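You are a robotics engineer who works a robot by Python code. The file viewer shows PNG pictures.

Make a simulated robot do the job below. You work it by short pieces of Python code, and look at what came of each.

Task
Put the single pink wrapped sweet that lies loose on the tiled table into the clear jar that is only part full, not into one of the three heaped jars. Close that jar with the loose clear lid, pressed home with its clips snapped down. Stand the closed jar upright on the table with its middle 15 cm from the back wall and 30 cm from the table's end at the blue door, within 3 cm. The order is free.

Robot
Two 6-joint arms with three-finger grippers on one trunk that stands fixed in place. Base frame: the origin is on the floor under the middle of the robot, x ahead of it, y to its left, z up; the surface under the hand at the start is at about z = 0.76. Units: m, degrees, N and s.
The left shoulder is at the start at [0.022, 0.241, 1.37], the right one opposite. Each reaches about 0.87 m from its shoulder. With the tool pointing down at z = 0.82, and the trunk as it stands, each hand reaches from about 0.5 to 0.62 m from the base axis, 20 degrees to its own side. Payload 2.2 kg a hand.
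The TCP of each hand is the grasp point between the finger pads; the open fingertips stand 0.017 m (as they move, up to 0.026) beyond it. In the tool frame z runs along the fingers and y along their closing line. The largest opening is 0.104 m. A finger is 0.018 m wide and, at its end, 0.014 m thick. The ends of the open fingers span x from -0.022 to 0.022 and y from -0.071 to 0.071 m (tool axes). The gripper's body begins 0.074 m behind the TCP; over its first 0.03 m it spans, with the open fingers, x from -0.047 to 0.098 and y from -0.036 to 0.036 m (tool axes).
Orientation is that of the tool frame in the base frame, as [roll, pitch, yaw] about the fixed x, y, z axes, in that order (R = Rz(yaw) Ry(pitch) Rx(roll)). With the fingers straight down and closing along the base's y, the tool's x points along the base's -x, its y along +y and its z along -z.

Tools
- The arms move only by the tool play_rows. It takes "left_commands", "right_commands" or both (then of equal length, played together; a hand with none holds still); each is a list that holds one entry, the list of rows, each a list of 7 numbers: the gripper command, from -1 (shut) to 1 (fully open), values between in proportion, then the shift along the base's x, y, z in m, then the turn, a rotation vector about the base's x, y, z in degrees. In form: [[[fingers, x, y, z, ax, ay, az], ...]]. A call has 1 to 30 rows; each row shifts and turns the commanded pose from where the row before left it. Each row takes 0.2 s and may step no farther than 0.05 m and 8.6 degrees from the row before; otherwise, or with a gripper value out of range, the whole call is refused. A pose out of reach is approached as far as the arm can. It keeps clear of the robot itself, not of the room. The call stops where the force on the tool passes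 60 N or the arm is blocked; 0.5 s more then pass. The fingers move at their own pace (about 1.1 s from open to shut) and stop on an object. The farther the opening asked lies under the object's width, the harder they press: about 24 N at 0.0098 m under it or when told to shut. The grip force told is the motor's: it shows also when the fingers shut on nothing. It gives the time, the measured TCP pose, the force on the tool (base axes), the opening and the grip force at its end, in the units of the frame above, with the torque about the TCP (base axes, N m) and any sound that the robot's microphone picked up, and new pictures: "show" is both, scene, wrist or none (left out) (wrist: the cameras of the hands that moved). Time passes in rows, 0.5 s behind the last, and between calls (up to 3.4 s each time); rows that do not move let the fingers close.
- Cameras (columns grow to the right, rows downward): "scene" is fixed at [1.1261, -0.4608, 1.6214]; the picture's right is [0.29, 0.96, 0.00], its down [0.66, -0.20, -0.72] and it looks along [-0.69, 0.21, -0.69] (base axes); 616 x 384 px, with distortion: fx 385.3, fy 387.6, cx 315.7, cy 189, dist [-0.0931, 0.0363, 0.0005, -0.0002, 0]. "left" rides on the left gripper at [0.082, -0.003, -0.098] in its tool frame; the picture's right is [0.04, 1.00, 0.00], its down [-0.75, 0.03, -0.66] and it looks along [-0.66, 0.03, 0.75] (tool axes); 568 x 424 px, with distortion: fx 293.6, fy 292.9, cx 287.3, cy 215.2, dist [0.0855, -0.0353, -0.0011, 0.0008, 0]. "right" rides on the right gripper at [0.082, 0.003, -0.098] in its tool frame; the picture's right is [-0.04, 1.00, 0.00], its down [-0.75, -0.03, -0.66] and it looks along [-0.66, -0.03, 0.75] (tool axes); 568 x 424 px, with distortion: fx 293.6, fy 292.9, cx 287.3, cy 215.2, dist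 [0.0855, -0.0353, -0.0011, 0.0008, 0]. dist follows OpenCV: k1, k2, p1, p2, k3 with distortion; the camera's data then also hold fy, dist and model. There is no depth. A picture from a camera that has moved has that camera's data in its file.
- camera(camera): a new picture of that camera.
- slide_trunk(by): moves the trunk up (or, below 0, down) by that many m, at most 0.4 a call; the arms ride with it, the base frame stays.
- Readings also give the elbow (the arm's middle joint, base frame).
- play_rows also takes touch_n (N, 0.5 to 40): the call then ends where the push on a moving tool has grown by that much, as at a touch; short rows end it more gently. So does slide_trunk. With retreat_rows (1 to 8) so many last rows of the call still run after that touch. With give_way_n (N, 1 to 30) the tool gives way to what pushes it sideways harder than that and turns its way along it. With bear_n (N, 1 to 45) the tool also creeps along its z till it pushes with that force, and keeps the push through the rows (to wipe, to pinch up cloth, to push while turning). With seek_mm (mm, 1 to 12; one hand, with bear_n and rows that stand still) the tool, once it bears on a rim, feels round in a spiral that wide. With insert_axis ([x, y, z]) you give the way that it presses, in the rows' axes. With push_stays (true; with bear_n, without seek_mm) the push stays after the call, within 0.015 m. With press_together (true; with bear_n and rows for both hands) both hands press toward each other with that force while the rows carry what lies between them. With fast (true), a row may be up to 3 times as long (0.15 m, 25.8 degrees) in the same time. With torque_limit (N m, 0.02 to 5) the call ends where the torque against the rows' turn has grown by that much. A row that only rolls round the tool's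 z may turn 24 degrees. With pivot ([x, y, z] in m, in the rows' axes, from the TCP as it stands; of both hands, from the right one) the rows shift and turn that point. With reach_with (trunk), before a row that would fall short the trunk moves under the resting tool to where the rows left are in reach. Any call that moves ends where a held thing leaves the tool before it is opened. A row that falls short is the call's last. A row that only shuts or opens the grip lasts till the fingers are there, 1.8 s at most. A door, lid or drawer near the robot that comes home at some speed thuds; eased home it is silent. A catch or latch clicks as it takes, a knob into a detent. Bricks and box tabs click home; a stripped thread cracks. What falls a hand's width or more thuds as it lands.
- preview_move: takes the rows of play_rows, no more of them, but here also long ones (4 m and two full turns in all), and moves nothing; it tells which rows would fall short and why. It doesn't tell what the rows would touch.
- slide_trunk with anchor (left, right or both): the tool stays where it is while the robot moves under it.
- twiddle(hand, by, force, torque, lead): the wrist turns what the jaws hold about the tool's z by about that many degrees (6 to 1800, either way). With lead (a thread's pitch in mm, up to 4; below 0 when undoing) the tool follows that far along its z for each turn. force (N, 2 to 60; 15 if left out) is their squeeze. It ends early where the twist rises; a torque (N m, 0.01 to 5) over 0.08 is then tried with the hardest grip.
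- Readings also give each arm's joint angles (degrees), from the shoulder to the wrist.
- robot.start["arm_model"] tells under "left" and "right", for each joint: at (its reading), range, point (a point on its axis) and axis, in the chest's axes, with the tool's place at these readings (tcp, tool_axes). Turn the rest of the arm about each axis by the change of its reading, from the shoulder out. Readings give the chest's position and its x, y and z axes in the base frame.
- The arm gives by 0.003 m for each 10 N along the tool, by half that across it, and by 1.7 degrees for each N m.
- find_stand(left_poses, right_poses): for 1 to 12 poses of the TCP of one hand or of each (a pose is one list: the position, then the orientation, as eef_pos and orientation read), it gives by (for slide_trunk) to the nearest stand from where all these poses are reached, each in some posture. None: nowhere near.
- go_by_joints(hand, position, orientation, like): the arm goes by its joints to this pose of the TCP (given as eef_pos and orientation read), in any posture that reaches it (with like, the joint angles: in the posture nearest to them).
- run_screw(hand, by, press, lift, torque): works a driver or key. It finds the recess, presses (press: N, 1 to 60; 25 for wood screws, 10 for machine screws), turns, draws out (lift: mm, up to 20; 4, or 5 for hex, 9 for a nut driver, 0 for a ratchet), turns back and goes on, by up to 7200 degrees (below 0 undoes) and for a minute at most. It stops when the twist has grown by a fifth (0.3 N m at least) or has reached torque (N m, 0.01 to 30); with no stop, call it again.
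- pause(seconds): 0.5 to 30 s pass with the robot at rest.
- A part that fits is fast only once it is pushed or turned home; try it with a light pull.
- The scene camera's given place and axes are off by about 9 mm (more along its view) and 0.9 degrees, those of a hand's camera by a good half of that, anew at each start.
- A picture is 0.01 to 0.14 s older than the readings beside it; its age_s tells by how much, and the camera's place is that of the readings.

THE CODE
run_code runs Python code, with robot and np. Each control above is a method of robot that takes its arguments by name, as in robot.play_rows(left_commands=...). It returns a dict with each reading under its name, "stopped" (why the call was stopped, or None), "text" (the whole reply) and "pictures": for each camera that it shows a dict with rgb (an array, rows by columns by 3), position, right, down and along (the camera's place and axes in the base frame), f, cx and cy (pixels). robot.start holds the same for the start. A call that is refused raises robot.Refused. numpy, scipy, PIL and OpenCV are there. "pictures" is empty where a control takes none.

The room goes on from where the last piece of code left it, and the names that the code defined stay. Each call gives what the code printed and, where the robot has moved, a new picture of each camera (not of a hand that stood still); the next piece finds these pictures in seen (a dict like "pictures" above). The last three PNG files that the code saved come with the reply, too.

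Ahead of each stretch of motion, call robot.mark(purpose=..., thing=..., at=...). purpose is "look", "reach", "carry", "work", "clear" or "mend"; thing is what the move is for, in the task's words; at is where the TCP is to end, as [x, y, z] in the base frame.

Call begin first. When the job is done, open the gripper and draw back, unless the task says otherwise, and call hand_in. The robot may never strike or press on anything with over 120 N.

Request:
begin()

```text
The code runs in /workdir/runs/start0.
clock: 0.0
left_eef_pos: [0.6148, 0.2417, 1.0755]
left_orientation: [179.9, 0.1, -180.0]
left_ft_force: [0.3, 0.2, -0.4]
left_ft_torque: [-0.02, 0.0, 0.01]
left_grip_width: 0.1042
left_gripper_force: 0.1
left_joint angles: [53.0, -0.1, 0.0, 62.0, -0.1, -114.5, -0.1]
left_elbow: [0.3125, 0.2415, 1.1847]
right_eef_pos: [0.3167, -0.3788, 1.164]
right_orientation: [-180.0, 0.0, 180.0]
right_ft_force: [0.1, 0.4, -0.6]
right_ft_torque: [-0.01, 0.03, -0.01]
right_grip_width: 0.1038
right_gripper_force: 0.0
right_joint angles: [-11.5, 116.1, 0.0, 132.2, 101.5, -63.6, 42.4]
right_elbow: [0.082, -0.5496, 1.5131]
trunk travel left (down, up): [-0.562, 0.18]
chest position: [0.0035, 0.0005, 1.3694]
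chest axes: [[1.0, 0.0015, -0.0088], [-0.0015, 1.0, 0.0001], [0.0088, -0.0001, 1.0]]
at 0 s; pictures: scene, right, left
```

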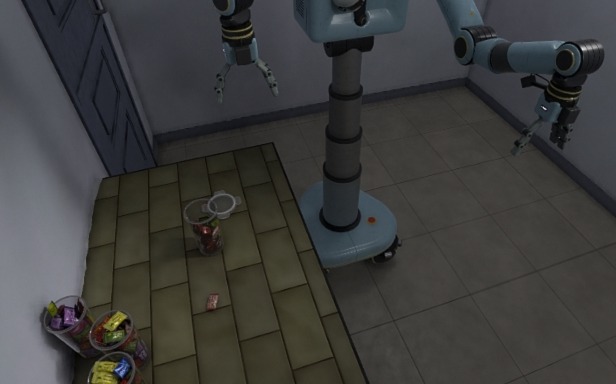

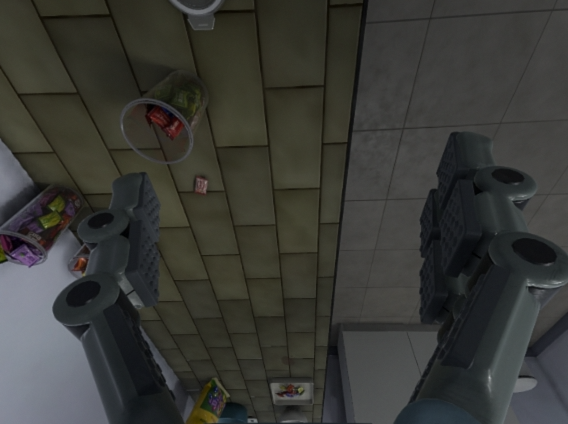

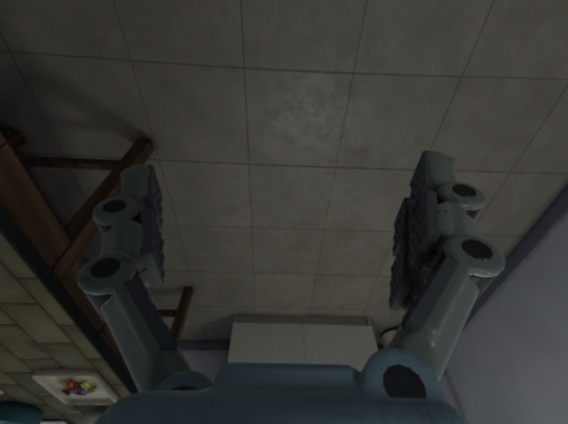

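```python
import cv2, json
from PIL import Image
print(robot.start.keys())
for k,v in robot.start['pictures'].items():
    print(k,{a:b for a,b in v.items() if a!='rgb'})
print(robot.start['arm_model'])
P0=robot.start['pictures']
def save(p,name,box=None,s=3,gain=1.0):
    im=p['rgb']
    if box is not None:
        im=im[box[1]:box[3],box[0]:box[2]]
    im=np.clip(im.astype(float)*gain,0,255).astype(np.uint8)
    im=cv2.resize(im,None,fx=s,fy=s,interpolation=cv2.INTER_CUBIC)
    Image.fromarray(im).save(name)
save(P0['scene'],'a.png',s=2.5,gain=1.6)
save(P0['right'],'b.png',s=2.5,gain=1.6)
save(P0['scene'],'c.png',box=(160,170,280,330),s=7,gain=1.8)
```

```text
dict_keys(['stopped', 'text', 'clock', 'left_eef_pos', 'left_orientation', 'left_ft_force', 'left_ft_torque', 'left_grip_width', 'left_gripper_force', 'left_joint angles', 'left_elbow', 'right_eef_pos', 'right_orientation', 'right_ft_force', 'right_ft_torque', 'right_grip_width', 'right_gripper_force', 'right_joint angles', 'right_elbow', 'trunk travel left (down, up)', 'chest position', 'chest axes', 'pictures', 'arm_model'])
scene {'position': array([ 1.1261, -0.4608,  1.6214]), 'right': array([0.2941, 0.9558, 0.    ]), 'down': array([ 0.6623, -0.2038, -0.721 ]), 'along': array([-0.6891,  0.2121, -0.693 ]), 'f': 385.3, 'cx': 315.7, 'cy': 189.0, 'fy': 387.6, 'dist': array([-0.0931,  0.0363,  0.0005, -0.0002,  0.    ]), 'model': 'radial', 'age_s': 0.042}
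right {'position': array([ 0.2358, -0.3739,  1.2612]), 'right': array([ 0.041 ,  0.9992, -0.0016]), 'down': array([ 0.7533, -0.0297,  0.657 ]), 'along': array([ 0.6564, -0.0282, -0.7539]), 'f': 293.6, 'cx': 287.3, 'cy': 215.2, 'fy': 292.9, 'dist': array([ 0.0855, -0.0353, -0.0011,  0.0008,  0.    ]), 'model': 'radial', 'age_s': 0.048}
left {'position': array([0.5337, 0.2377, 1.1733]), 'right': array([-4.030e-02,  9.992e-01,  5.000e-04]), 'down': array([0.7535, 0.03  , 0.6567]), 'along': array([ 0.6562,  0.0269, -0.754 ]), 'f': 293.6, 'cx': 287.3, 'cy': 215.2, 'fy': 292.9, 'dist': array([ 0.0855, -0.0353, -0.0011,  0.0008,  0.    ]), 'model': 'radial', 'age_s': 0.047}
{'left': {'at': [53.01, -0.1, 0.0, 61.98, -0.08, -114.5, -0.06], 'range': [[-66.0, 170.0], [-23.0, 147.0], [0.0, 0.0], [2.0, 144.0], [-164.0, 164.0], [-115.0, 115.0], [-172.0, 172.0]], 'point': [[0.0195, 0.1704, 0.0002], [0.0195, 0.2413, 0.0002], [0.1017, 0.2412, -0.0617], [0.312, 0.2407, -0.1819], [0.4167, 0.2406, -0.1666], [0.6119, 0.2404, -0.0755], [0.6124, 0.2404, -0.1305]], 'axis': [[0.0, -1.0, 0.0001], [0.6014, 0.0001, 0.7989], [0.0, 0.0, 0.0], [-0.0014, -1.0, 0.0012], [-0.9063, 0.0008, -0.4227], [-0.0008, -1.0, -0.0001], [-0.0088, -0.0001, 1.0]], 'slides': [False, False, False, False, False, False, False], 'tcp': [0.6138, 0.2404, -0.2877], 'tool_axes': [[-1.0, 0.0018, -0.0088], [0.0018, 1.0, 0.0001], [0.0088, 0.0001, -1.0]]}, 'right': {'at': [-11.51, 116.13, 0.0, 132.21, 101.55, -63.65, 42.38], 'range': [[-66.0, 170.0], [-23.0, 147.0], [0.0, 0.0], [2.0, 144.0], [-164.0, 164.0], [-115.0, 115.0], [-172.0, 172.0]], 'point': [[0.0195, -0.1701, 0.0003], [0.0195, -0.241, 0.0003], [0.0285, -0.3335, 0.0447], [0.0794, -0.5491, 0.1424], [0.169, -0.5082, 0.1037], [0.3127, -0.3783, 0.0094], [0.3132, -0.3783, -0.0456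]], 'axis': [[0.0, -1.0, 0.0001], [-0.98, 0.0, 0.1991], [0.0, 0.0, 0.0], [0.1788, 0.4406, 0.8797], [0.667, 0.6031, -0.4376], [0.6729, -0.7397, 0.0062], [0.0093, 0.0001, -1.0]], 'slides': [False, False, False, False, False, False, False], 'tcp': [0.3147, -0.3783, -0.2027], 'tool_axes': [[-1.0, 0.0016, -0.0093], [0.0016, 1.0, 0.0002], [0.0093, 0.0001, -1.0]]}}
at 0 s; pictures: a.png, b.png, c.png
```

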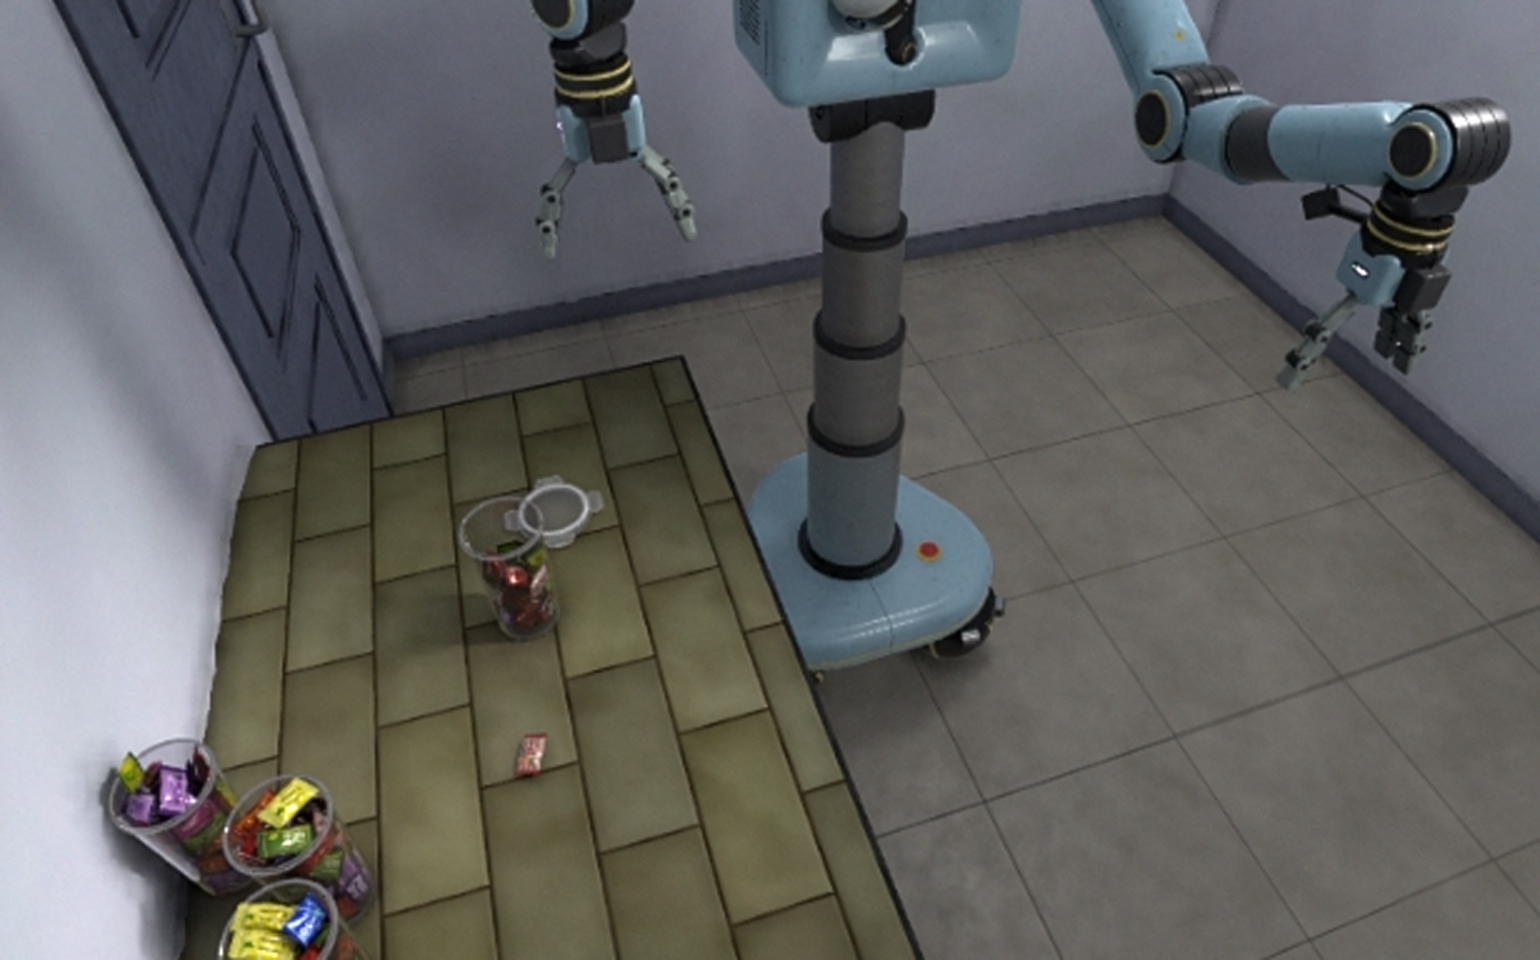

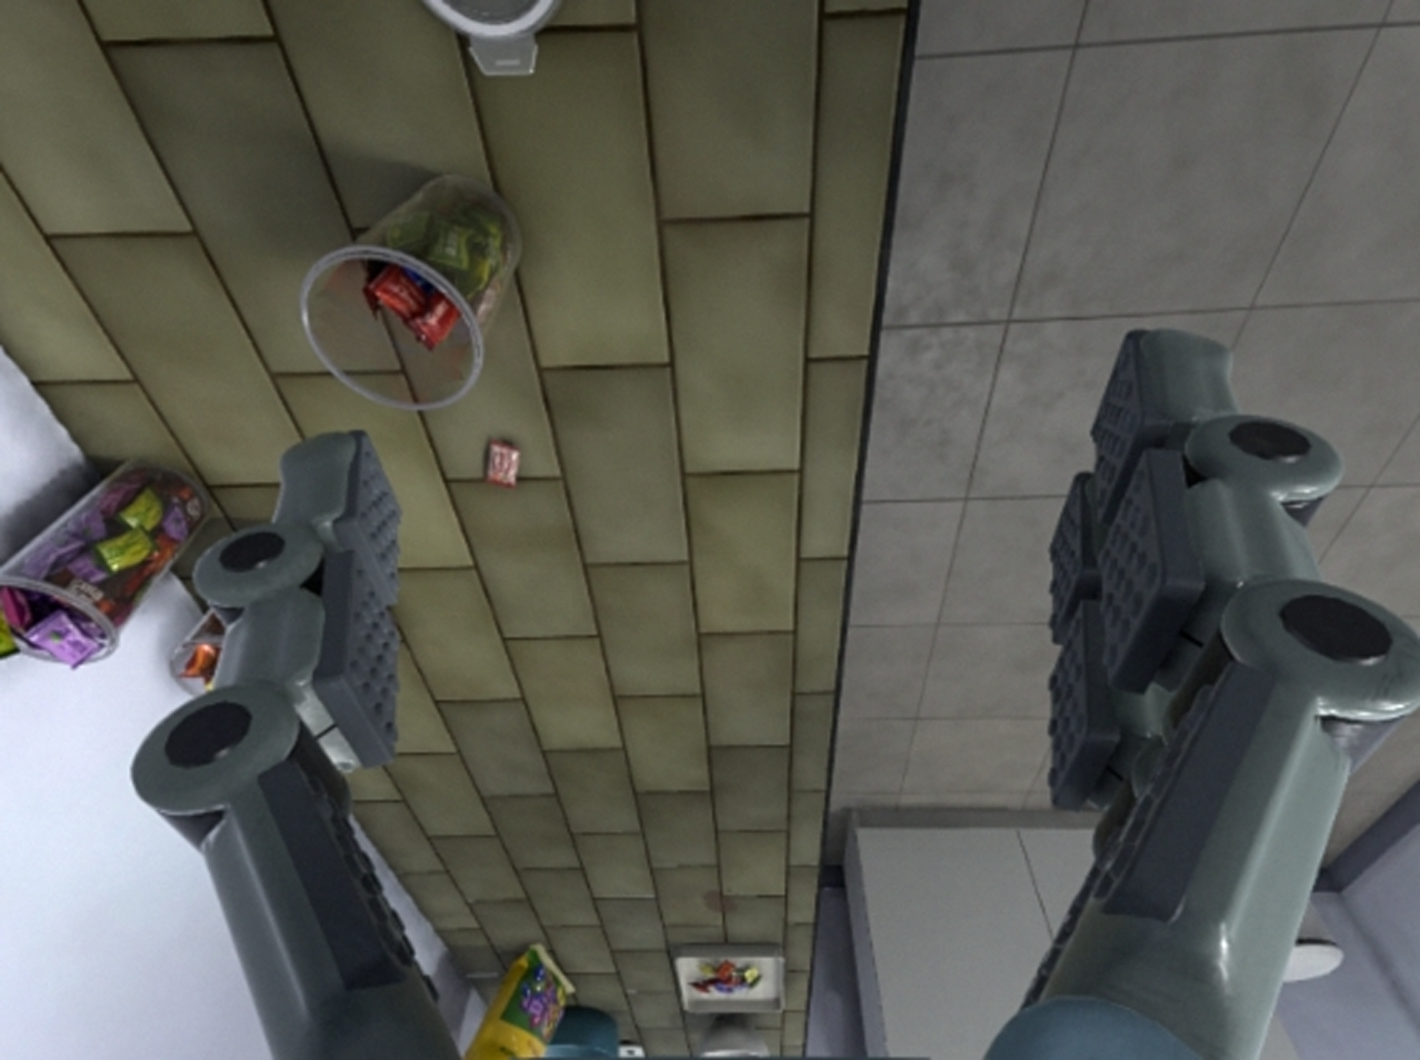

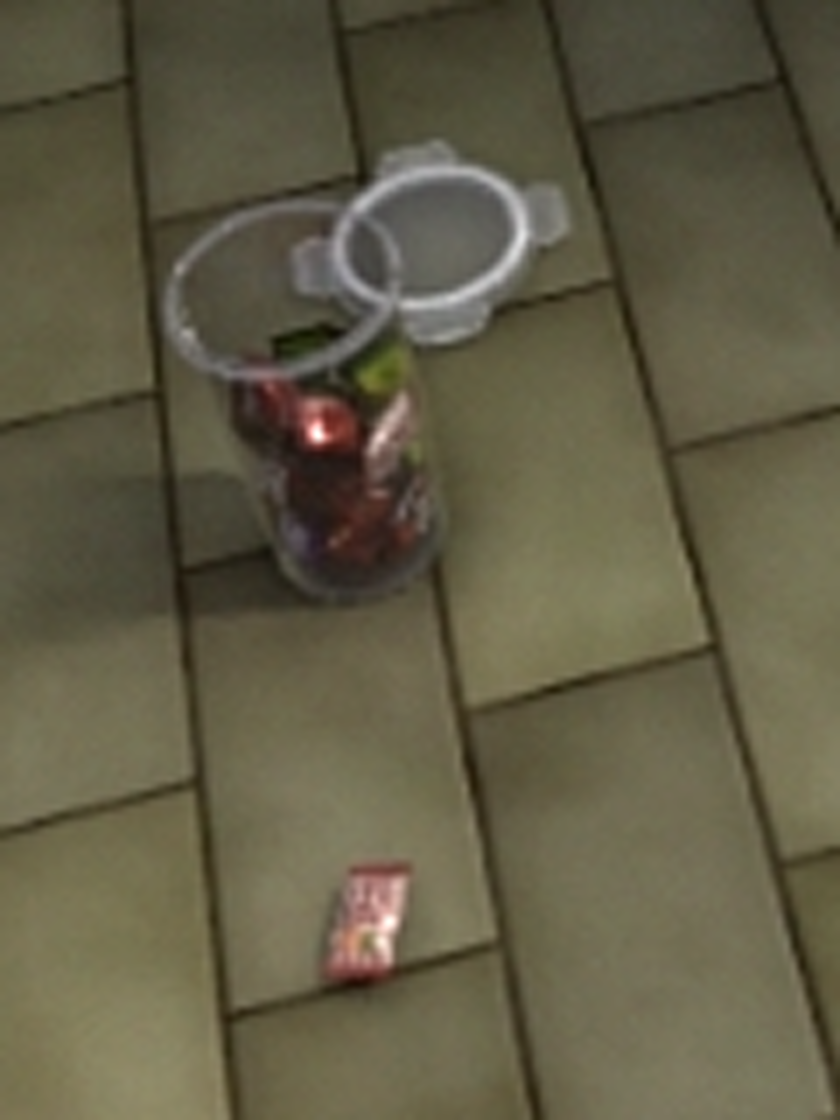

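```python
from scipy.spatial.transform import Rotation as Rot
def Kof(p): return np.array([[p['f'],0,p['cx']],[0,p['fy'],p['cy']],[0,0,1.]])
def Rof(p): return np.stack([p['right'],p['down'],p['along']],1)
def ray(p,uv):
    uv=np.array(uv,float).reshape(-1,1,2)
    n=cv2.undistortPointsIter(uv,Kof(p),np.array(p['dist']),None,None,(3,50,1e-9)).reshape(-1,2)
    d=np.c_[n,np.ones(len(n))]@Rof(p).T
    return d/np.linalg.norm(d,axis=1,keepdims=True)
def onz(p,uv,z):
    d=ray(p,uv); o=np.array(p['position'])
    return o+d*((z-o[2])/d[:,2])[:,None]
def proj(p,X):
    X=np.array(X,float).reshape(-1,3)
    c=(X-p['position'])@Rof(p)
    uv,_=cv2.projectPoints(c,np.zeros(3),np.zeros(3),Kof(p),np.array(p['dist']))
    return uv.reshape(-1,2)
def tri(obs):
    A=np.zeros((3,3));b=np.zeros(3);L=[]
    for p,uv in obs:
        d=ray(p,uv)[0];o=np.array(p['position']);M=np.eye(3)-np.outer(d,d);A+=M;b+=M@o;L.append((M,o))
    X=np.linalg.solve(A,b)
    return X,[np.linalg.norm(M@(X-o)) for M,o in L]
def avg(cam,n=8):
    ims=[]
    for i in range(n):
        r=robot.camera(camera=cam); p=r['pictures'][cam]; ims.append(p['rgb'].astype(float))
    p=dict(p); p['rgb']=np.mean(ims,0); return p
S0=avg('scene'); R0=avg('right')
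np.set_printoptions(precision=4,suppress=True)
def grid(p,name,box,s=8,gain=1.7,step=10,pts=None):
    im=p['rgb'][box[1]:box[3],box[0]:box[2]]
    im=np.clip(im.astype(float)*gain,0,255).astype(np.uint8)
    im=np.ascontiguousarray(cv2.resize(im,None,fx=s,fy=s,interpolation=cv2.INTER_CUBIC))
    for u in range((box[0]//step+1)*step,box[2],step):
        x=int((u-box[0]+.5)*s); cv2.line(im,(x,0),(x,8),(255,255,0),1); cv2.putText(im,str(u),(x-12,20),0,0.4,(255,255,0),1)
    for v in range((box[1]//step+1)*step,box[3],step):
        y=int((v-box[1]+.5)*s); cv2.line(im,(0,y),(8,y),(255,255,0),1); cv2.putText(im,str(v),(10,y+4),0,0.4,(255,255,0),1)
    if pts is not None:
        for (u,v) in pts:
            cv2.circle(im,(int(round((u-box[0]+.5)*s)),int(round((v-box[1]+.5)*s))),1,(0,255,255),-1)
    Image.fromarray(im).save(name)
grid(S0,'a.png',(170,180,260,270),s=11)
grid(R0,'b.png',(105,0,245,205),s=5)
grid(S0,'c.png',(60,125,340,300),s=5)
print('sweet',tri([(S0,(212.3,301.3)),(R0,(201,185))]))
print(onz(S0,[(212.3,301.3)],0.765),onz(R0,[(201,185)],0.765))
```

```text
sweet (array([ 0.5804, -0.5646,  0.763 ]), [np.float64(0.0015623945231086564), np.float64(0.001562394523108443)])
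[[ 0.5822 -0.5628  0.765 ]] [[ 0.5789 -0.5654  0.765 ]]
at 0 s; pictures: a.png, b.png, c.png
```

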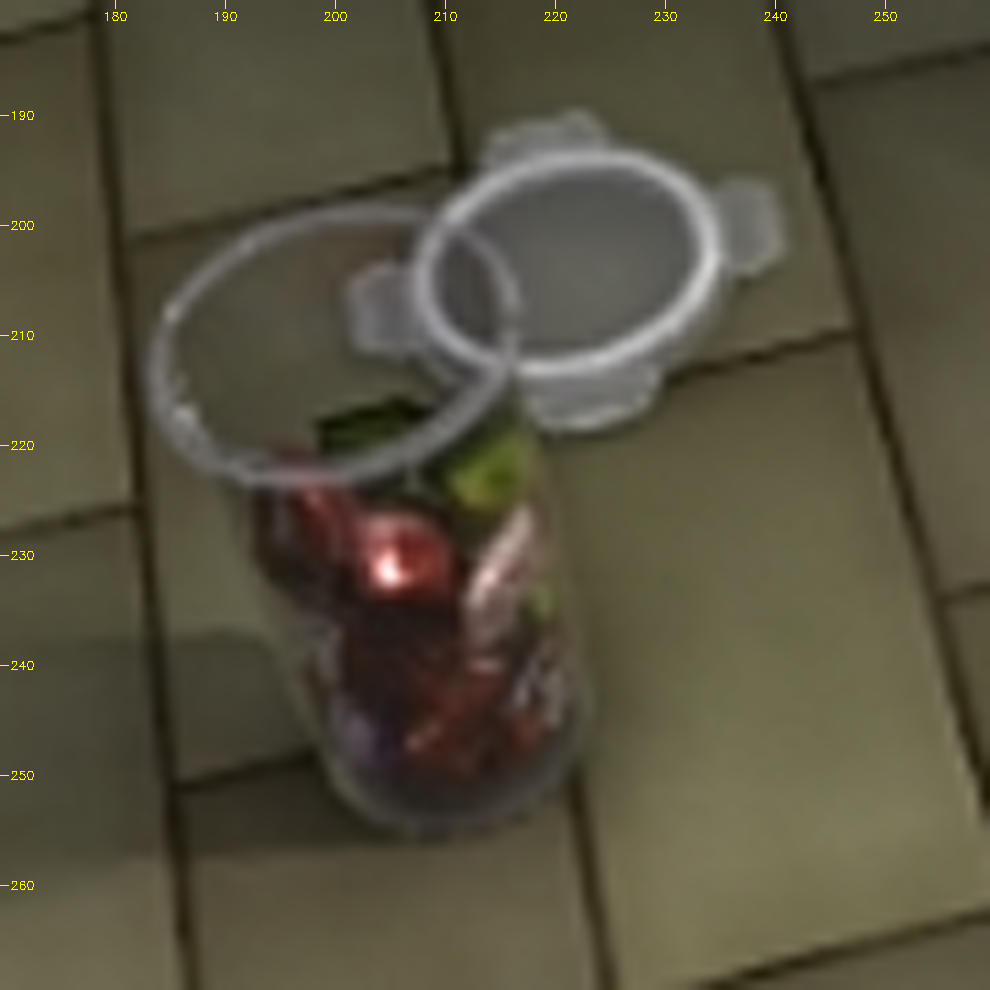

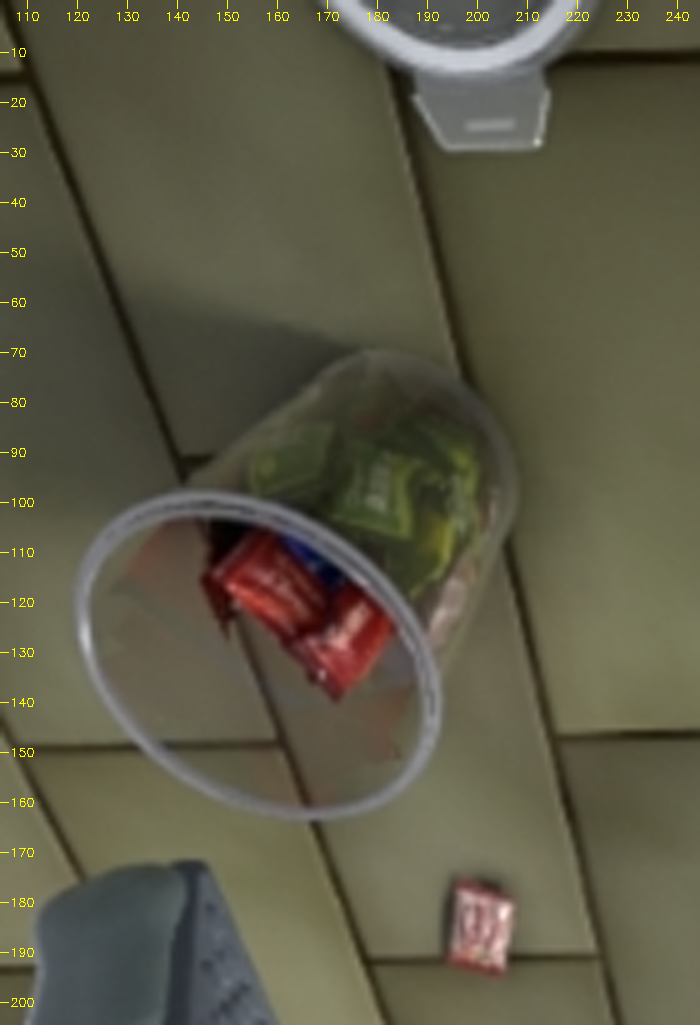

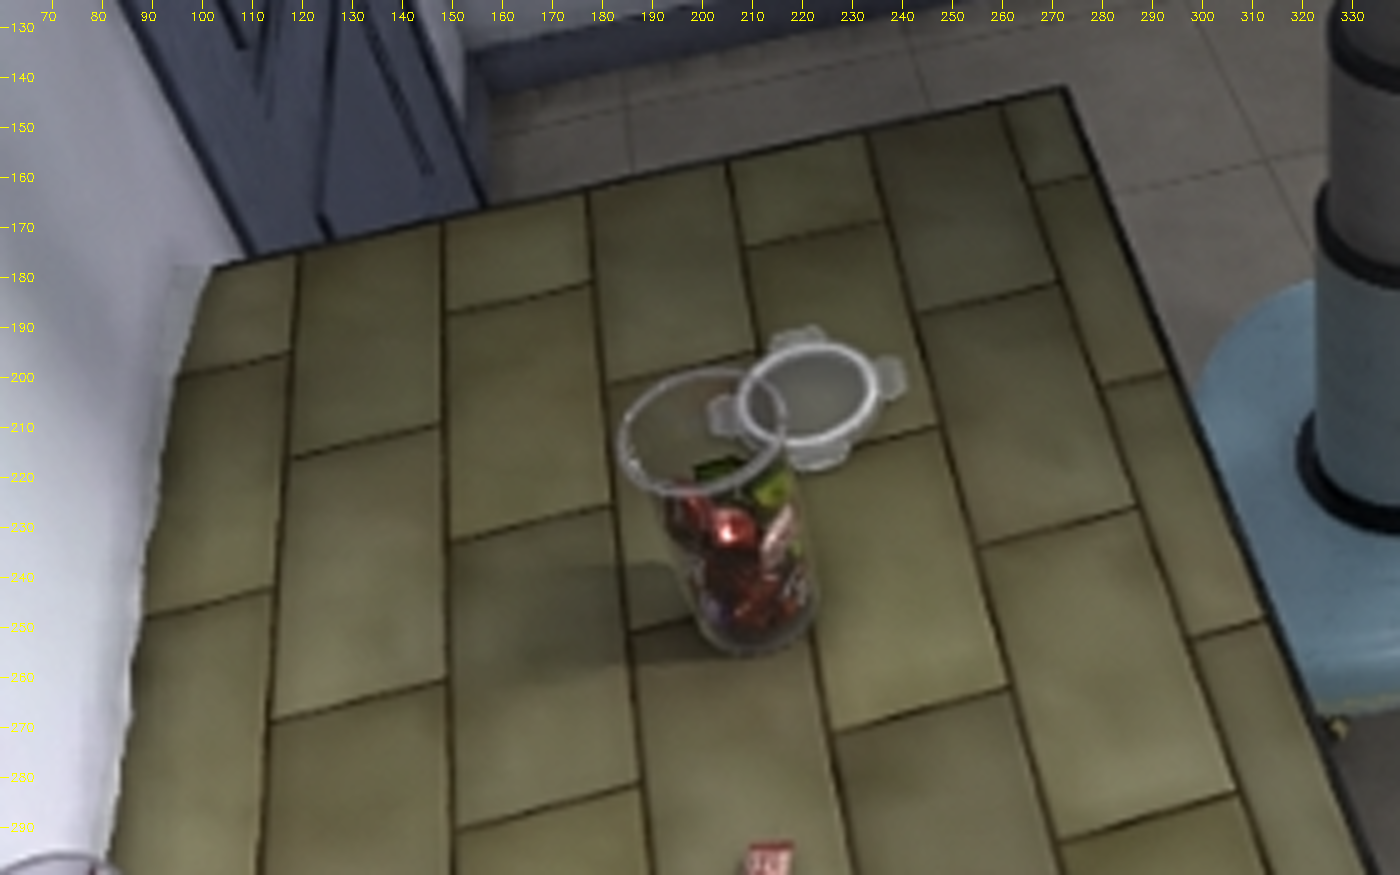

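```python
from scipy.optimize import least_squares
from scipy.ndimage import map_coordinates, gaussian_filter
print('table end',onz(S0,[(102.3,178),(148,168.3),(205,156.3),(272.8,141.8)],0.76))
print('wall',onz(S0,[(102.3,178),(94.8,200),(88.5,238),(88,248),(85,270),(81,295)],0.76))
print('wall R',onz(R0,[(0,139),(14,153),(36,184)],0.76))
print('front edge',onz(S0,[(272.8,141.8),(314,248),(335,298)],0.76), onz(R0,[(367,0),(351,143),(330,340)],0.76))
# tile junctions
pairs=[((185.3,251.3),(141.5,91)),((226.5,271),(217,147)),((187.5,281.5),(160,148.5)),((230.5,304.5),(224,191)),((192,315),(179,191.5)),((261,262),(267.5,145.5))]
for a,b in pairs: print(tri([(S0,a),(R0,b)]))
def circ(c,r,n=72): 
    t=np.linspace(0,2*np.pi,n,endpoint=False); return np.c_[c[0]+r*np.cos(t),c[1]+r*np.sin(t),np.full(n,c[2])]
rimS=[(183.8,213),(186,206.5),(192,201.3),(202,198.6),(210,200),(216,206.5),(214.5,213.5),(207,220.5),(197,223),(189,221.3)]
rimR=[(121.3,124),(126,107.5),(145,99.5),(165,105),(181,118),(191,141),(185,156.5),(167,163),(148,158.5),(130,145)]
def fitc(obs,x0):
    def f(x):
        return np.concatenate([np.linalg.norm(onz(p,uv,x[2])[:,:2]-x[:2],axis=1)-x[3] for p,uv in obs])
    s=least_squares(f,x0); return s.x,np.std(s.fun)
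print(fitc([(S0,rimS),(R0,rimR)],[0.42,-0.56,0.89,0.04]))
def fitz(p,uv,z):
    X=onz(p,uv,z)[:,:2]
    s=least_squares(lambda x:np.linalg.norm(X-x[:2],axis=1)-x[2],[*X.mean(0),0.04]); return s.x,np.std(s.fun)
for z in (0.88,0.89,0.9,0.91): print(z,fitz(S0,rimS,z),fitz(R0,rimR,z))
lidS=[(207.8,205),(210.5,198.8),(217,194.8),(224,193.7),(231,196.3),(234,202),(231.5,208),(225,211.8),(218,213),(211,210.7)]
for z in (0.765,0.77,0.78): print(z,fitz(S0,lidS,z), onz(R0,[(196,11.5),(203,29.5)],z))
print(onz(S0,[(201.3,208),(240.7,200),(219.5,190.2),(223.5,218.3)],0.77))
print('sweet corners',onz(R0,[(195.5,175.5),(207.5,177.5),(206,194.5),(194,192.5)],0.763),onz(S0,[(209.8,293),(218.5,293),(215.5,309.5),(206,309.5)],0.763))
```

```text
table end [[ 0.0033 -0.8781  0.76  ]
 [-0.0009 -0.7243  0.76  ]
 [-0.0067 -0.5254  0.76  ]
 [-0.017  -0.2753  0.76  ]]
wall [[ 0.0033 -0.8781  0.76  ]
 [ 0.1086 -0.892   0.76  ]
 [ 0.2703 -0.8938  0.76  ]
 [ 0.3091 -0.891   0.76  ]
 [ 0.387  -0.8907  0.76  ]
 [ 0.4664 -0.8922  0.76  ]]
wall R [[ 0.4724 -0.8968  0.76  ]
 [ 0.5005 -0.8903  0.76  ]
 [ 0.5699 -0.8922  0.76  ]]
front edge [[-0.017  -0.2753  0.76  ]
 [ 0.4938 -0.2711  0.76  ]
 [ 0.6588 -0.2663  0.76  ]] [[ 0.2913 -0.2697  0.76  ]
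 [ 0.4996 -0.2677  0.76  ]
 [ 1.2618 -0.2666  0.76  ]]
(array([ 0.3971, -0.6198,  0.7556]), [np.float64(0.00030878303673367955), np.float64(0.00030878303673385785)])
(array([ 0.4982, -0.5168,  0.7591]), [np.float64(0.00048414119838971844), np.float64(0.0004841411983897727)])
(array([ 0.4994, -0.6222,  0.7571]), [np.float64(0.00211093492616753), np.float64(0.0021109349261677628)])
(array([ 0.5999, -0.522 ,  0.7592]), [np.float64(0.0012909917817671124), np.float64(0.0012909917817670762)])
(array([ 0.6   , -0.6176,  0.7563]), [np.float64(0.0009837296639784853), np.float64(0.0009837296639783593)])
(array([ 0.4975, -0.4223,  0.7607]), [np.float64(0.00013356079197697596), np.float64(0.0001335607919769975)])
(array([ 0.4017, -0.5478,  0.9052,  0.042 ]), np.float64(0.000535230921389845))
0.88 (array([ 0.3763, -0.5507,  0.0433]), np.float64(0.0006241635064293087)) (array([ 0.4134, -0.5602,  0.045 ]), np.float64(0.00044498381321203247))
0.89 (array([ 0.3864, -0.5495,  0.0427]), np.float64(0.0006157447917485356)) (array([ 0.4087, -0.5553,  0.0438]), np.float64(0.00043331057571959294))
0.9 (array([ 0.3965, -0.5483,  0.0422]), np.float64(0.0006073260770678358)) (array([ 0.4041, -0.5505,  0.0427]), np.float64(0.00042163733822713785))
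0.91 (array([ 0.4066, -0.5471,  0.0416]), np.float64(0.0005989073623871058)) (array([ 0.3994, -0.5456,  0.0415]), np.float64(0.00040996410073468125))
0.765 (array([ 0.2481, -0.4986,  0.041 ]), np.float64(0.0005011989479167881)) [[ 0.2937 -0.5021  0.765 ]
 [ 0.3142 -0.4975  0.765 ]]
0.77 (array([ 0.2532, -0.4983,  0.0407]), np.float64(0.0004982727513502338)) [[ 0.2931 -0.5008  0.77  ]
 [ 0.3134 -0.4963  0.77  ]]
0.78 (array([ 0.2635, -0.4979,  0.0403]), np.float64(0.0004924203582171498)) [[ 0.2919 -0.4982  0.78  ]
 [ 0.3118 -0.4938  0.78  ]]
[[ 0.2562 -0.559   0.77  ]
 [ 0.2578 -0.4374  0.77  ]
 [ 0.1943 -0.4957  0.77  ]
 [ 0.3182 -0.4988  0.77  ]]
sweet corners [[ 0.557  -0.5716  0.763 ]
 [ 0.5625 -0.5489  0.763 ]
 [ 0.6049 -0.5615  0.763 ]
 [ 0.5988 -0.5852  0.763 ]] [[ 0.5554 -0.5664  0.763 ]
 [ 0.5617 -0.545   0.763 ]
 [ 0.6058 -0.5581  0.763 ]
 [ 0.5992 -0.5807  0.763 ]]
at 0 s; pictures: none, as the robot has not moved
```

```python
AM=robot.start['arm_model']['right']
CH_P=np.array(robot.start['chest position']); CH_R=np.array(robot.start['chest axes']).T
def fk(q,dz=0,full=False):
    R=np.eye(3);t=np.zeros(3);pts=[]
    for i in range(7):
        a=np.array(AM['axis'][i]);p=np.array(AM['point'][i])
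        pts.append(CH_R@(R@p+t)+CH_P+[0,0,dz])
        if np.linalg.norm(a)<.5: continue
        Ri=Rot.from_rotvec(a/np.linalg.norm(a)*np.radians(q[i]-AM['at'][i])).as_matrix()
        t=t+R@(p-Ri@p);R=R@Ri
    P=CH_R@(R@np.array(AM['tcp'])+t)+CH_P+[0,0,dz]; Rt=CH_R@R@np.array(AM['tool_axes']).T
    return (P,Rt,np.array(pts)) if full else (P,Rt)
print(fk(AM['at']))
idx=[0,1,3,4,5,6]; rng=np.array(AM['range'])
def ik(P,R,dz,q0=None):
    q0=np.array(AM['at'] if q0 is None else q0,float)
    def f(x):
        q=np.zeros(7);q[idx]=x;p,r=fk(q,dz)
        return np.r_[p-P,0.2*Rot.from_matrix(r@R.T).as_rotvec()]
    s=least_squares(f,np.clip(q0[idx],rng[idx,0]+.01,rng[idx,1]-.01),bounds=(rng[idx,0],rng[idx,1]),x_scale=50)
    q=np.zeros(7);q[idx]=s.x
    return q.round(1),round(np.linalg.norm(s.fun),4)
def Rdown(psi): return Rot.from_euler('xyz',[180,0,180+psi],degrees=True).as_matrix()
def eul(R): return Rot.from_matrix(R).as_euler('xyz',degrees=True)
for dz in (0,-0.1,-0.2,-0.25,-0.3,-0.35):
    print('dz',dz)
    for n,P,psi in [('sweet',[.580,-.565,.786],-17.5),('sweetup',[.580,-.565,.86],-17.5),('jar',[.402,-.548,.96],-17.5),('lid',[.253,-.498,.78],-45),('lidup',[.253,-.498,.95],-45),('lidjar',[.402,-.548,.92],-45),('goal',[.298,-.742,.9],-45)]:
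        print('  ',n,*ik(np.array(P),Rdown(psi),dz))
print(robot.find_stand(right_poses=[[.580,-.565,.786,180,0,162.5]])['text'])
print(robot.find_stand(right_poses=[[.580,-.565,.786,180,0,162.5],[.402,-.548,.96,180,0,162.5],[.253,-.498,.78,180,0,135],[.298,-.742,.9,180,0,135]])['text'])
```

```text
(array([ 0.317 , -0.3773,  1.1639]), array([[-1.0001,  0.0001,  0.0005],
       [ 0.0001,  1.    ,  0.0002],
       [-0.0005,  0.0003, -1.0001]]))
dz 0
   sweet [ 49.1  25.5   0.   10.6  18.1 -52.5 -10.4] 0.0616
   sweetup [ 55.6  27.2   0.   10.6  16.  -63.  -11. ] 0.0343
   jar [  9.2  50.7   0.   85.5  50.2 -95.9  14.1] 0.0
   lid [-20.1  43.4   0.   89.7  43.5 -69.2  44.8] 0.0
   lidup [-40.1  90.    0.  112.9  72.1 -57.   73.9] 0.0205
   lidjar [  9.1  46.6   0.   80.8  46.  -92.2  38.4] 0.0
   goal [  6.1  60.6   0.   48.4  63.6 -75.5   8.4] 0.0
dz -0.1
   sweet [ 58.   27.7   0.   10.6  15.1 -66.6 -11.1] 0.0263
   sweetup [-66.  141.6   0.   72.1 155.5 -27.1   1.2] 0.0853
   jar [-40.8 119.8   0.   93.4 117.1 -47.1  21.6] 0.0
   lid [-32.1  66.8   0.  106.8  58.6 -65.3  62.1] 0.0
   lidup [-22.1  90.    0.  116.9  80.5 -81.5  73.6] 0.0559
   lidjar [  10.7   56.7    0.    90.9   56.8 -100.7   45.8] 0.0
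   goal [-11.6  79.1   0.   63.7  85.7 -74.3  18.2] 0.0
dz -0.2
   sweet [-66.  142.6   0.   68.9 157.9 -31.5  -0.6] 0.0698
   sweetup [-66.  145.    0.   58.2 163.  -46.5  -4.6] 0.0333
   jar [-21.9 115.4   0.   95.9 113.1 -65.2  23.4] 0.0
   lid [-34.9  90.    0.  114.3  74.5 -64.7  73.7] 0.0334
   lidup [  -2.4   90.     0.   118.7   90.  -101.8   73.9] 0.0701
   lidjar [-28.6 116.1   0.   95.5 113.2 -58.6  50.9] 0.0
   goal [-11.   90.    0.   63.   95.6 -83.   17.5] 0.0156
dz -0.25
   sweet [-66.  144.3   0.   62.  161.6 -41.3  -3.5] 0.0438
   sweetup [-66.  146.7   0.   50.3 164.  -57.4  -5.5] 0.0162
   jar [-15.6 116.8   0.   95.1 115.4 -71.6  22.4] 0.0
   lid [-25.8  90.    0.  116.2  78.8 -76.9  73.5] 0.0506
   lidup [   8.    90.     0.   118.5   95.  -110.4   74.1] 0.0688
   lidjar [-20.5 115.5   0.   95.8 113.4 -66.6  50.8] 0.0
   goal [ -1.1  90.    0.   62.4  91.1 -92.5  17.5] 0.0189
dz -0.3
   sweet [-66.  145.8   0.   54.1 164.  -52.2  -5.4] 0.0235
   sweetup [-63.5 147.    0.   45.8 164.  -65.4  -6.4] 0.0094
   jar [-11.6 120.2   0.   93.1 119.6 -76.4  20.3] 0.0
   lid [-16.4  90.    0.  117.7  83.3 -88.   73.6] 0.0624
   lidup [  16.7   92.4    0.   117.6  101.  -115.    73.8] 0.0616
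   lidjar [-14.7 117.3   0.   94.8 116.1 -72.7  49.6] 0.0
   goal [   8.9   90.     0.    62.7   86.5 -101.    17.6] 0.0172
dz -0.35
   sweet [-65.2 147.    0.   47.2 164.  -62.1  -6. ] 0.0118
   sweetup [-60.  147.    0.   42.7 164.  -71.9  -7.2] 0.0077
   jar [ -9.2 124.8   0.   89.7 124.8 -80.5  17.3] 0.0
   lid [ -6.5  90.    0.  118.5  88.  -98.1  73.8] 0.069
   lidup [  22.6   98.1    0.   115.9  107.6 -115.    72. ] 0.0497
   lidjar [-11.  121.1   0.   92.5 120.6 -77.2  47.3] 0.0
   goal [  18.7   90.     0.    63.9   82.  -108.4   17.8] 0.0104
by: -0.5
by: None
at 0 s; pictures: scene
```

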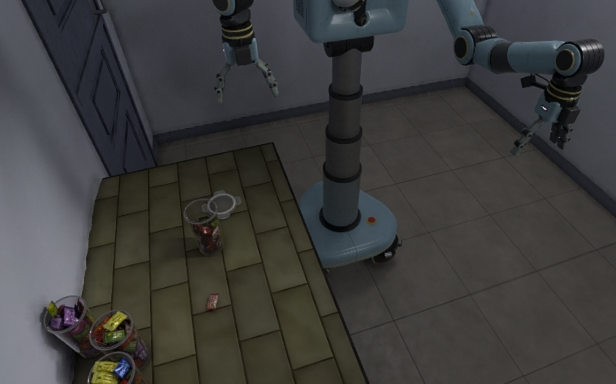

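```python
QA=[10,45,0,70,45,-85,20]; QB=[-40,125,0,90,120,-50,20]
def Rt(psi,tilt=0):
    # lean fingers outward (toward tool -x) by tilt about the closing line
    return Rdown(psi)@Rot.from_euler('y',-tilt,degrees=True).as_matrix()
print(Rt(-17.5,10)[:,2])
for tilt in (0,5,10,15):
    for dz in (-0.05,-0.1,-0.15,-0.2,-0.25,-0.3,-0.35):
        print(tilt,dz,*ik(np.array([.580,-.565,.786]),Rt(-17.5,tilt),dz,QA),'|',*ik(np.array([.580,-.565,.786]),Rt(-17.5,tilt),dz,QB))
for dz in (0.1,0.05,0,-0.1,-0.2):
    print('dz',dz)
    for n,P,psi in [('start',[.3167,-.3788,1.164+dz],0),('jar',[.402,-.548,.96],-17.5),('lid',[.253,-.498,.78],-45),('lidup',[.27,-.498,.95],-45),('lidjar',[.402,-.548,.92],-45),('goal',[.298,-.742,.9],-45)]:
        print('  ',n,*ik(np.array(P),Rdown(psi),dz,QA),'|',*ik(np.array(P),Rdown(psi),dz,QB))
```

```text
[ 0.1656 -0.0522 -0.9848]
0 -0.05 [ 53.5  26.7   0.   10.6  16.7 -59.6 -10.8] 0.0424 | [-66.  136.6   0.   82.6 139.7 -13.7  13.1] 0.1742
0 -0.1 [ 58.   27.7   0.   10.6  15.1 -66.6 -11.1] 0.0263 | [-66.  138.7   0.   79.1 146.9 -17.8   7.6] 0.136
0 -0.15 [ 62.7  28.6   0.   10.6  13.2 -73.5 -11.4] 0.0131 | [-66.  140.7   0.   74.7 153.  -23.6   3. ] 0.1009
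0 -0.2 [ 67.5  29.3   0.   10.6  11.2 -79.9 -11.6] 0.0027 | [-66.  142.6   0.   68.9 157.9 -31.5  -0.6] 0.0698
0 -0.25 [ 62.9  30.6   0.   27.5  13.7 -93.2  -9.4] 0.0 | [-66.  144.3   0.   62.  161.6 -41.3  -3.5] 0.0438
0 -0.3 [  63.8   31.6    0.    34.7   13.9 -101.2   -8.5] 0.0 | [-66.  145.8   0.   54.1 164.  -52.2  -5.4] 0.0235
0 -0.35 [  67.3   32.     0.    37.5   12.6 -107.1   -8.6] 0.0 | [-65.2 147.    0.   47.2 164.  -62.1  -6. ] 0.0118
5 -0.05 [ 52.8  26.8   0.   10.6  18.3 -56.4 -11.6] 0.0314 | [-66.  136.1   0.   83.4 134.6 -10.9  17.6] 0.1691
5 -0.1 [ 57.5  27.9   0.   10.6  16.6 -63.6 -11.8] 0.0148 | [-66.  138.2   0.   80.1 143.8 -14.4  10.2] 0.1299
5 -0.15 [ 62.2  28.9   0.   10.6  14.7 -70.6 -12.1] 0.0012 | [-66.  140.2   0.   75.8 151.3 -19.8   4.3] 0.0934
5 -0.2 [ 54.2  30.8   0.   33.6  18.4 -86.3  -7.7] 0.0 | [-66.  142.1   0.   70.2 157.2 -27.3  -0.2] 0.0608
5 -0.25 [ 54.2  32.3   0.   42.   19.2 -94.7  -6.1] 0.0 | [-66.  143.9   0.   63.1 161.6 -37.3  -3.6] 0.0334
5 -0.3 [  56.7   33.2    0.    46.6   19.  -101.5   -5.5] 0.0 | [-66.  145.5   0.   55.  164.  -48.5  -5.4] 0.0122
5 -0.35 [  60.7   33.7    0.    48.6   17.9 -107.3   -5.6] 0.0 | [-63.5 146.2   0.   50.4 164.  -57.2  -5.9] 0.003
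10 -0.05 [ 52.1  27.    0.   10.6  20.1 -52.9 -12.6] 0.0208 | [-66.  135.5   0.   84.3 126.1  -8.1  25.6] 0.1649
10 -0.1 [ 56.8  28.2   0.   10.6  18.4 -60.4 -12.8] 0.0035 | [-66.  137.6   0.   81.2 138.8 -11.   14.7] 0.1246
10 -0.15 [ 48.2  30.3   0.   34.4  21.2 -76.6  -7.3] 0.0 | [-66.  139.7   0.   77.  148.7 -15.7   6.5] 0.0868
10 -0.2 [ 46.8  32.3   0.   45.1  22.6 -85.8  -4.7] 0.0 | [-66.  141.6   0.   71.5 156.1 -22.9   0.5] 0.0526
10 -0.25 [ 48.1  33.8   0.   51.5  23.3 -93.2  -3.2] 0.0 | [-66.  143.4   0.   64.4 161.5 -32.8  -3.7] 0.0236
10 -0.3 [ 51.   34.9   0.   55.3  23.2 -99.8  -2.6] 0.0 | [-65.7 145.    0.   56.6 164.  -44.2  -5.6] 0.0026
10 -0.35 [  55.3   35.5    0.    57.1   22.3 -105.6   -2.7] 0.0 | [-59.8 144.5   0.   57.1 161.3 -49.4  -4.5] 0.0
15 -0.05 [ 51.3  27.1   0.   10.6  22.3 -49.3 -13.9] 0.0106 | [-66.  134.9   0.   85.1 109.6  -5.6  41.4] 0.1615
15 -0.1 [ 45.1  29.2   0.   30.   23.  -64.4  -8.6] 0.0 | [-66.  137.    0.   82.2 129.4  -7.7  23.4] 0.1203
15 -0.15 [ 41.3  31.6   0.   44.8  24.5 -75.2  -4.4] 0.0 | [-66.  139.1   0.   78.4 144.2 -11.6  10.4] 0.0812
15 -0.2 [ 41.1  33.7   0.   53.3  25.7 -83.3  -2. ] 0.0 | [-66.  141.    0.   73.1 154.4 -18.1   1.8] 0.0454
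15 -0.25 [ 42.8  35.4   0.   58.9  26.5 -90.4  -0.5] 0.0 | [-66.  142.9   0.   66.  161.3 -27.9  -3.7] 0.0145
15 -0.3 [ 45.9  36.7   0.   62.5  26.8 -96.8   0.2] 0.0 | [-62.7 143.3   0.   62.4 161.2 -36.4  -4.1] 0.0
15 -0.35 [  50.4   37.4    0.    64.2   26.2 -102.8    0.2] 0.0 | [-55.9 142.6   0.   64.2 156.5 -41.   -1.3] 0.0
dz 0.1
   start [  13.7   66.7    0.   132.3   81.7 -115.    43.2] 0.0015 | [-11.1 115.2   0.  132.1 101.2 -64.6  42.3] 0.0
   jar [ 10.4  40.7   0.   71.6  40.1 -85.8   5.6] 0.0 | [-66.  123.9   0.   91.9 115.6 -16.   25.9] 0.0712
   lid [ -9.1  30.8   0.   65.2  35.8 -59.6  30.7] 0.0 | [ -9.1  30.8   0.   65.2  35.8 -59.6  30.7] 0.0
   lidup [-22.8  54.3   0.  100.1  51.4 -72.9  53.7] 0.0 | [-22.8  54.3   0.  100.1  51.4 -72.9  53.7] 0.0
   lidjar [ 12.3  37.1   0.   63.6  36.7 -80.6  29.3] 0.0 | [-66.  120.8   0.   93.7 105.3 -13.7  60.9] 0.1057
   goal [ 30.1  48.2   0.   10.6  47.4 -59.7 -11.4] 0.0086 | [ 30.1  48.2   0.   10.6  47.4 -59.7 -11.4] 0.0086
dz 0.05
   start [  13.7   66.7    0.   132.3   81.7 -115.    43.2] 0.0015 | [-11.1 115.2   0.  132.1 101.2 -64.6  42.3] 0.0
   jar [  9.2  45.6   0.   79.4  44.9 -91.3  10. ] 0.0 | [-66.  127.7   0.   88.3 129.2 -21.1  15.8] 0.0297
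   lid [-15.   36.3   0.   78.7  38.9 -65.5  37.7] 0.0 | [-15.   36.3   0.   78.7  38.9 -65.5  37.7] 0.0
   lidup [-29.4  68.7   0.  107.5  60.9 -67.7  62.7] 0.0 | [-62.2 111.3   0.  107.5  75.8 -26.2  84.6] 0.0
   lidjar [ 10.1  41.7   0.   73.3  41.  -87.   34. ] 0.0 | [-66.  124.7   0.   91.3 118.3 -16.8  51.4] 0.0627
   goal [ 16.   53.6   0.   33.9  55.2 -71.    0.1] 0.0 | [ 16.   53.6   0.   33.9  55.2 -71.    0.1] 0.0
dz 0
   start [  13.7   66.7    0.   132.3   81.7 -115.    43.2] 0.0015 | [-11.1 115.2   0.  132.1 101.2 -64.6  42.3] 0.0
   jar [  9.2  50.7   0.   85.5  50.2 -95.9  14.1] 0.0 | [-63.4 129.3   0.   85.5 135.6 -29.2  10.5] 0.0
   lid [-20.1  43.4   0.   89.7  43.5 -69.2  44.8] 0.0 | [-20.1  43.4   0.   89.7  43.5 -69.2  44.8] 0.0
   lidup [-38.8  90.    0.  112.   73.2 -56.1  72.5] 0.0111 | [-38.8  90.    0.  112.   73.2 -56.1  72.5] 0.0111
   lidjar [  9.1  46.6   0.   80.8  46.  -92.2  38.4] 0.0 | [-66.  128.5   0.   87.4 131.8 -22.6  41.2] 0.0217
   goal [  6.1  60.6   0.   48.4  63.6 -75.5   8.4] 0.0 | [  6.1  60.6   0.   48.4  63.6 -75.5   8.4] 0.0
dz -0.1
   start [  13.7   66.7    0.   132.3   81.7 -115.    43.2] 0.0015 | [-11.1 115.2   0.  132.1 101.2 -64.6  42.3] 0.0
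   jar [  12.9   60.2    0.    93.4   60.9 -104.    20.6] 0.0 | [-40.8 119.8   0.   93.4 117.1 -47.1  21.6] 0.0
   lid [-32.1  66.8   0.  106.8  58.6 -65.3  62.1] 0.0 | [-32.1  66.8   0.  106.8  58.6 -65.3  62.1] 0.0
   lidup [-21.1  90.    0.  115.5  81.3 -80.   72. ] 0.0457 | [-21.1  90.    0.  115.5  81.3 -80.   72. ] 0.0457
   lidjar [  10.7   56.7    0.    90.9   56.8 -100.7   45.8] 0.0 | [-49.7 123.3   0.   90.9 122.4 -39.3  46.3] 0.0
   goal [-11.6  79.1   0.   63.7  85.7 -74.3  18.2] 0.0 | [-47.2 100.9   0.   63.6 123.8 -52.7  11.9] 0.0
dz -0.2
   start [  13.7   66.7    0.   132.3   81.7 -115.    43.2] 0.0015 | [-11.1 115.2   0.  132.1 101.2 -64.6  42.3] 0.0
   jar [  23.2   65.     0.    96.1   67.5 -115.    23.6] 0.0008 | [-21.9 115.4   0.   95.9 113.1 -65.2  23.4] 0.0
   lid [-34.9  90.    0.  114.3  74.5 -64.7  73.7] 0.0334 | [-34.9  90.    0.  114.3  74.5 -64.7  73.7] 0.0334
   lidup [  -2.    90.     0.   117.    90.1 -100.    72.2] 0.0592 | [  -2.    90.     0.   117.    90.1 -100.    72.2] 0.0592
   lidjar [  18.3   63.9    0.    95.5   65.6 -110.1   50.3] 0.0 | [-28.6 116.1   0.   95.5 113.2 -58.6  50.9] 0.0
   goal [-11.   90.    0.   63.   95.6 -83.   17.5] 0.0156 | [-11.   90.    0.   63.   95.6 -83.   17.5] 0.0156
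at 0 s; pictures: none, as the robot has not moved
```

```python
Rs=Rt(-17.5,4)
Pabove=np.array([.580,-.565,1.09])
qT,e=ik(Pabove,Rs,0,QA);print(qT,e,eul(Rs))
for s in np.linspace(0,1,11):
    q=np.array(AM['at'])*(1-s)+qT*s
    P,R,pts=fk(q,0,True);print(round(s,1),P,R[:,2],pts[3])
print(robot.find_stand(right_poses=[[.580,-.565,.786,*eul(Rs)]])['text'])
print(robot.find_stand(right_poses=[[*Pabove,*eul(Rs)]])['text'])
for t in (2,4,6,8,10):
    print(t,robot.find_stand(right_poses=[[.580,-.565,.786,*eul(Rt(-17.5,t))]])['text'])
```

```text
[  58.2   33.     0.    44.8   18.1 -102.1   -6. ] 0.0 [180.    4.  162.5]
0.0 [ 0.317  -0.3773  1.1639] [ 0.0005  0.0002 -1.0001] [ 0.085  -0.5485  1.511 ]
0.1 [ 0.3829 -0.4331  1.1939] [ 0.2061 -0.0401 -0.9778] [ 0.0633 -0.5671  1.4715]
0.2 [ 0.4291 -0.4962  1.2232] [ 0.3581 -0.0995 -0.9285] [ 0.0523 -0.5789  1.4272]
0.3 [ 0.4575 -0.5602  1.2424] [ 0.4497 -0.1653 -0.8778] [ 0.0528 -0.5835  1.3813]
0.4 [ 0.4734 -0.6179  1.2458] [ 0.4853 -0.222  -0.8458] [ 0.0648 -0.581   1.3369]
0.5 [ 0.4835 -0.6621  1.2318] [ 0.4758 -0.2549 -0.8419] [ 0.0874 -0.5712  1.2972]
0.6 [ 0.4941 -0.687   1.2037] [ 0.4337 -0.2543 -0.8645] [ 0.119  -0.5545  1.2648]
0.7 [ 0.5095 -0.6889  1.1677] [ 0.3684 -0.2188 -0.9037] [ 0.1573 -0.5311  1.2419]
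0.8 [ 0.5305 -0.6672  1.1321] [ 0.2847 -0.1562 -0.9459] [ 0.1995 -0.5017  1.23  ]
0.9 [ 0.5554 -0.6244  1.1044] [ 0.184  -0.083  -0.9795] [ 0.2426 -0.4667  1.23  ]
1.0 [ 0.5801 -0.5652  1.0901] [ 0.0676 -0.0209 -0.9976] [ 0.2832 -0.427   1.2415]
by: -0.5
by: -0.1
2 by: -0.5
4 by: -0.5
6 by: -0.5
8 by: -0.5
10 by: -0.5
at 0 s; pictures: scene
```

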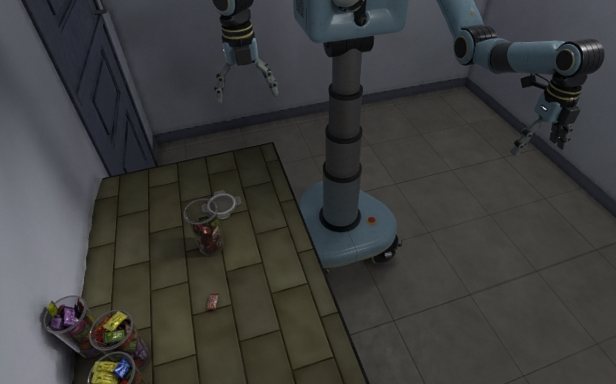

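```python
cur=dict(robot.start)
def Rcur(r=None):
    r=r or cur; return Rot.from_euler('xyz',r['right_orientation'],degrees=True).as_matrix()
def Pcur(r=None):
    r=r or cur; return np.array(r['right_eef_pos'])
def row_to(P,R,g=1,P0=None,R0_=None):
    P0=Pcur() if P0 is None else P0; R0_=Rcur() if R0_ is None else R0_
    return [g,*map(float,np.array(P)-P0),*map(float,Rot.from_matrix(R@R0_.T).as_rotvec(degrees=True))]
for P in ([.58,-.565,1.09],[.58,-.565,1.03],[.55,-.555,1.03],[.5,-.54,1.0]):
    print(P,robot.preview_move(right_commands=[[row_to(P,Rs)]])['text'])
```

```text
[0.58, -0.565, 1.09] right hand would fall short: row 1 (row 1: joint 1, 2, 4 at its end (1 is at the shoulder); short by 0.025 m and 1.0 degrees; another posture of the arm reaches the last pose; with reach_with the robot looks for a place from which the rows are in reach)
[0.58, -0.565, 1.03] right hand would fall short: row 1 (row 1: joint 1, 2, 4 at its end (1 is at the shoulder); short by 0.052 m and 3.0 degrees; another posture of the arm reaches the last pose; with reach_with the robot looks for a place from which the rows are in reach)
[0.55, -0.555, 1.03] right hand would fall short: row 1 (row 1: joint 1, 4 at its end (1 is at the shoulder); short by 0.025 m and 1.0 degrees; another posture of the arm reaches the last pose; with reach_with the robot looks for a place from which the rows are in reach)
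[0.5, -0.54, 1.0] right hand would fall short: row 1 (row 1: joint 1 at its end (1 is at the shoulder); short by 0.006 m and 0.0 degrees; another posture of the arm reaches the last pose; with reach_with the robot looks for a place from which the rows are in reach)
at 0 s; pictures: scene
```

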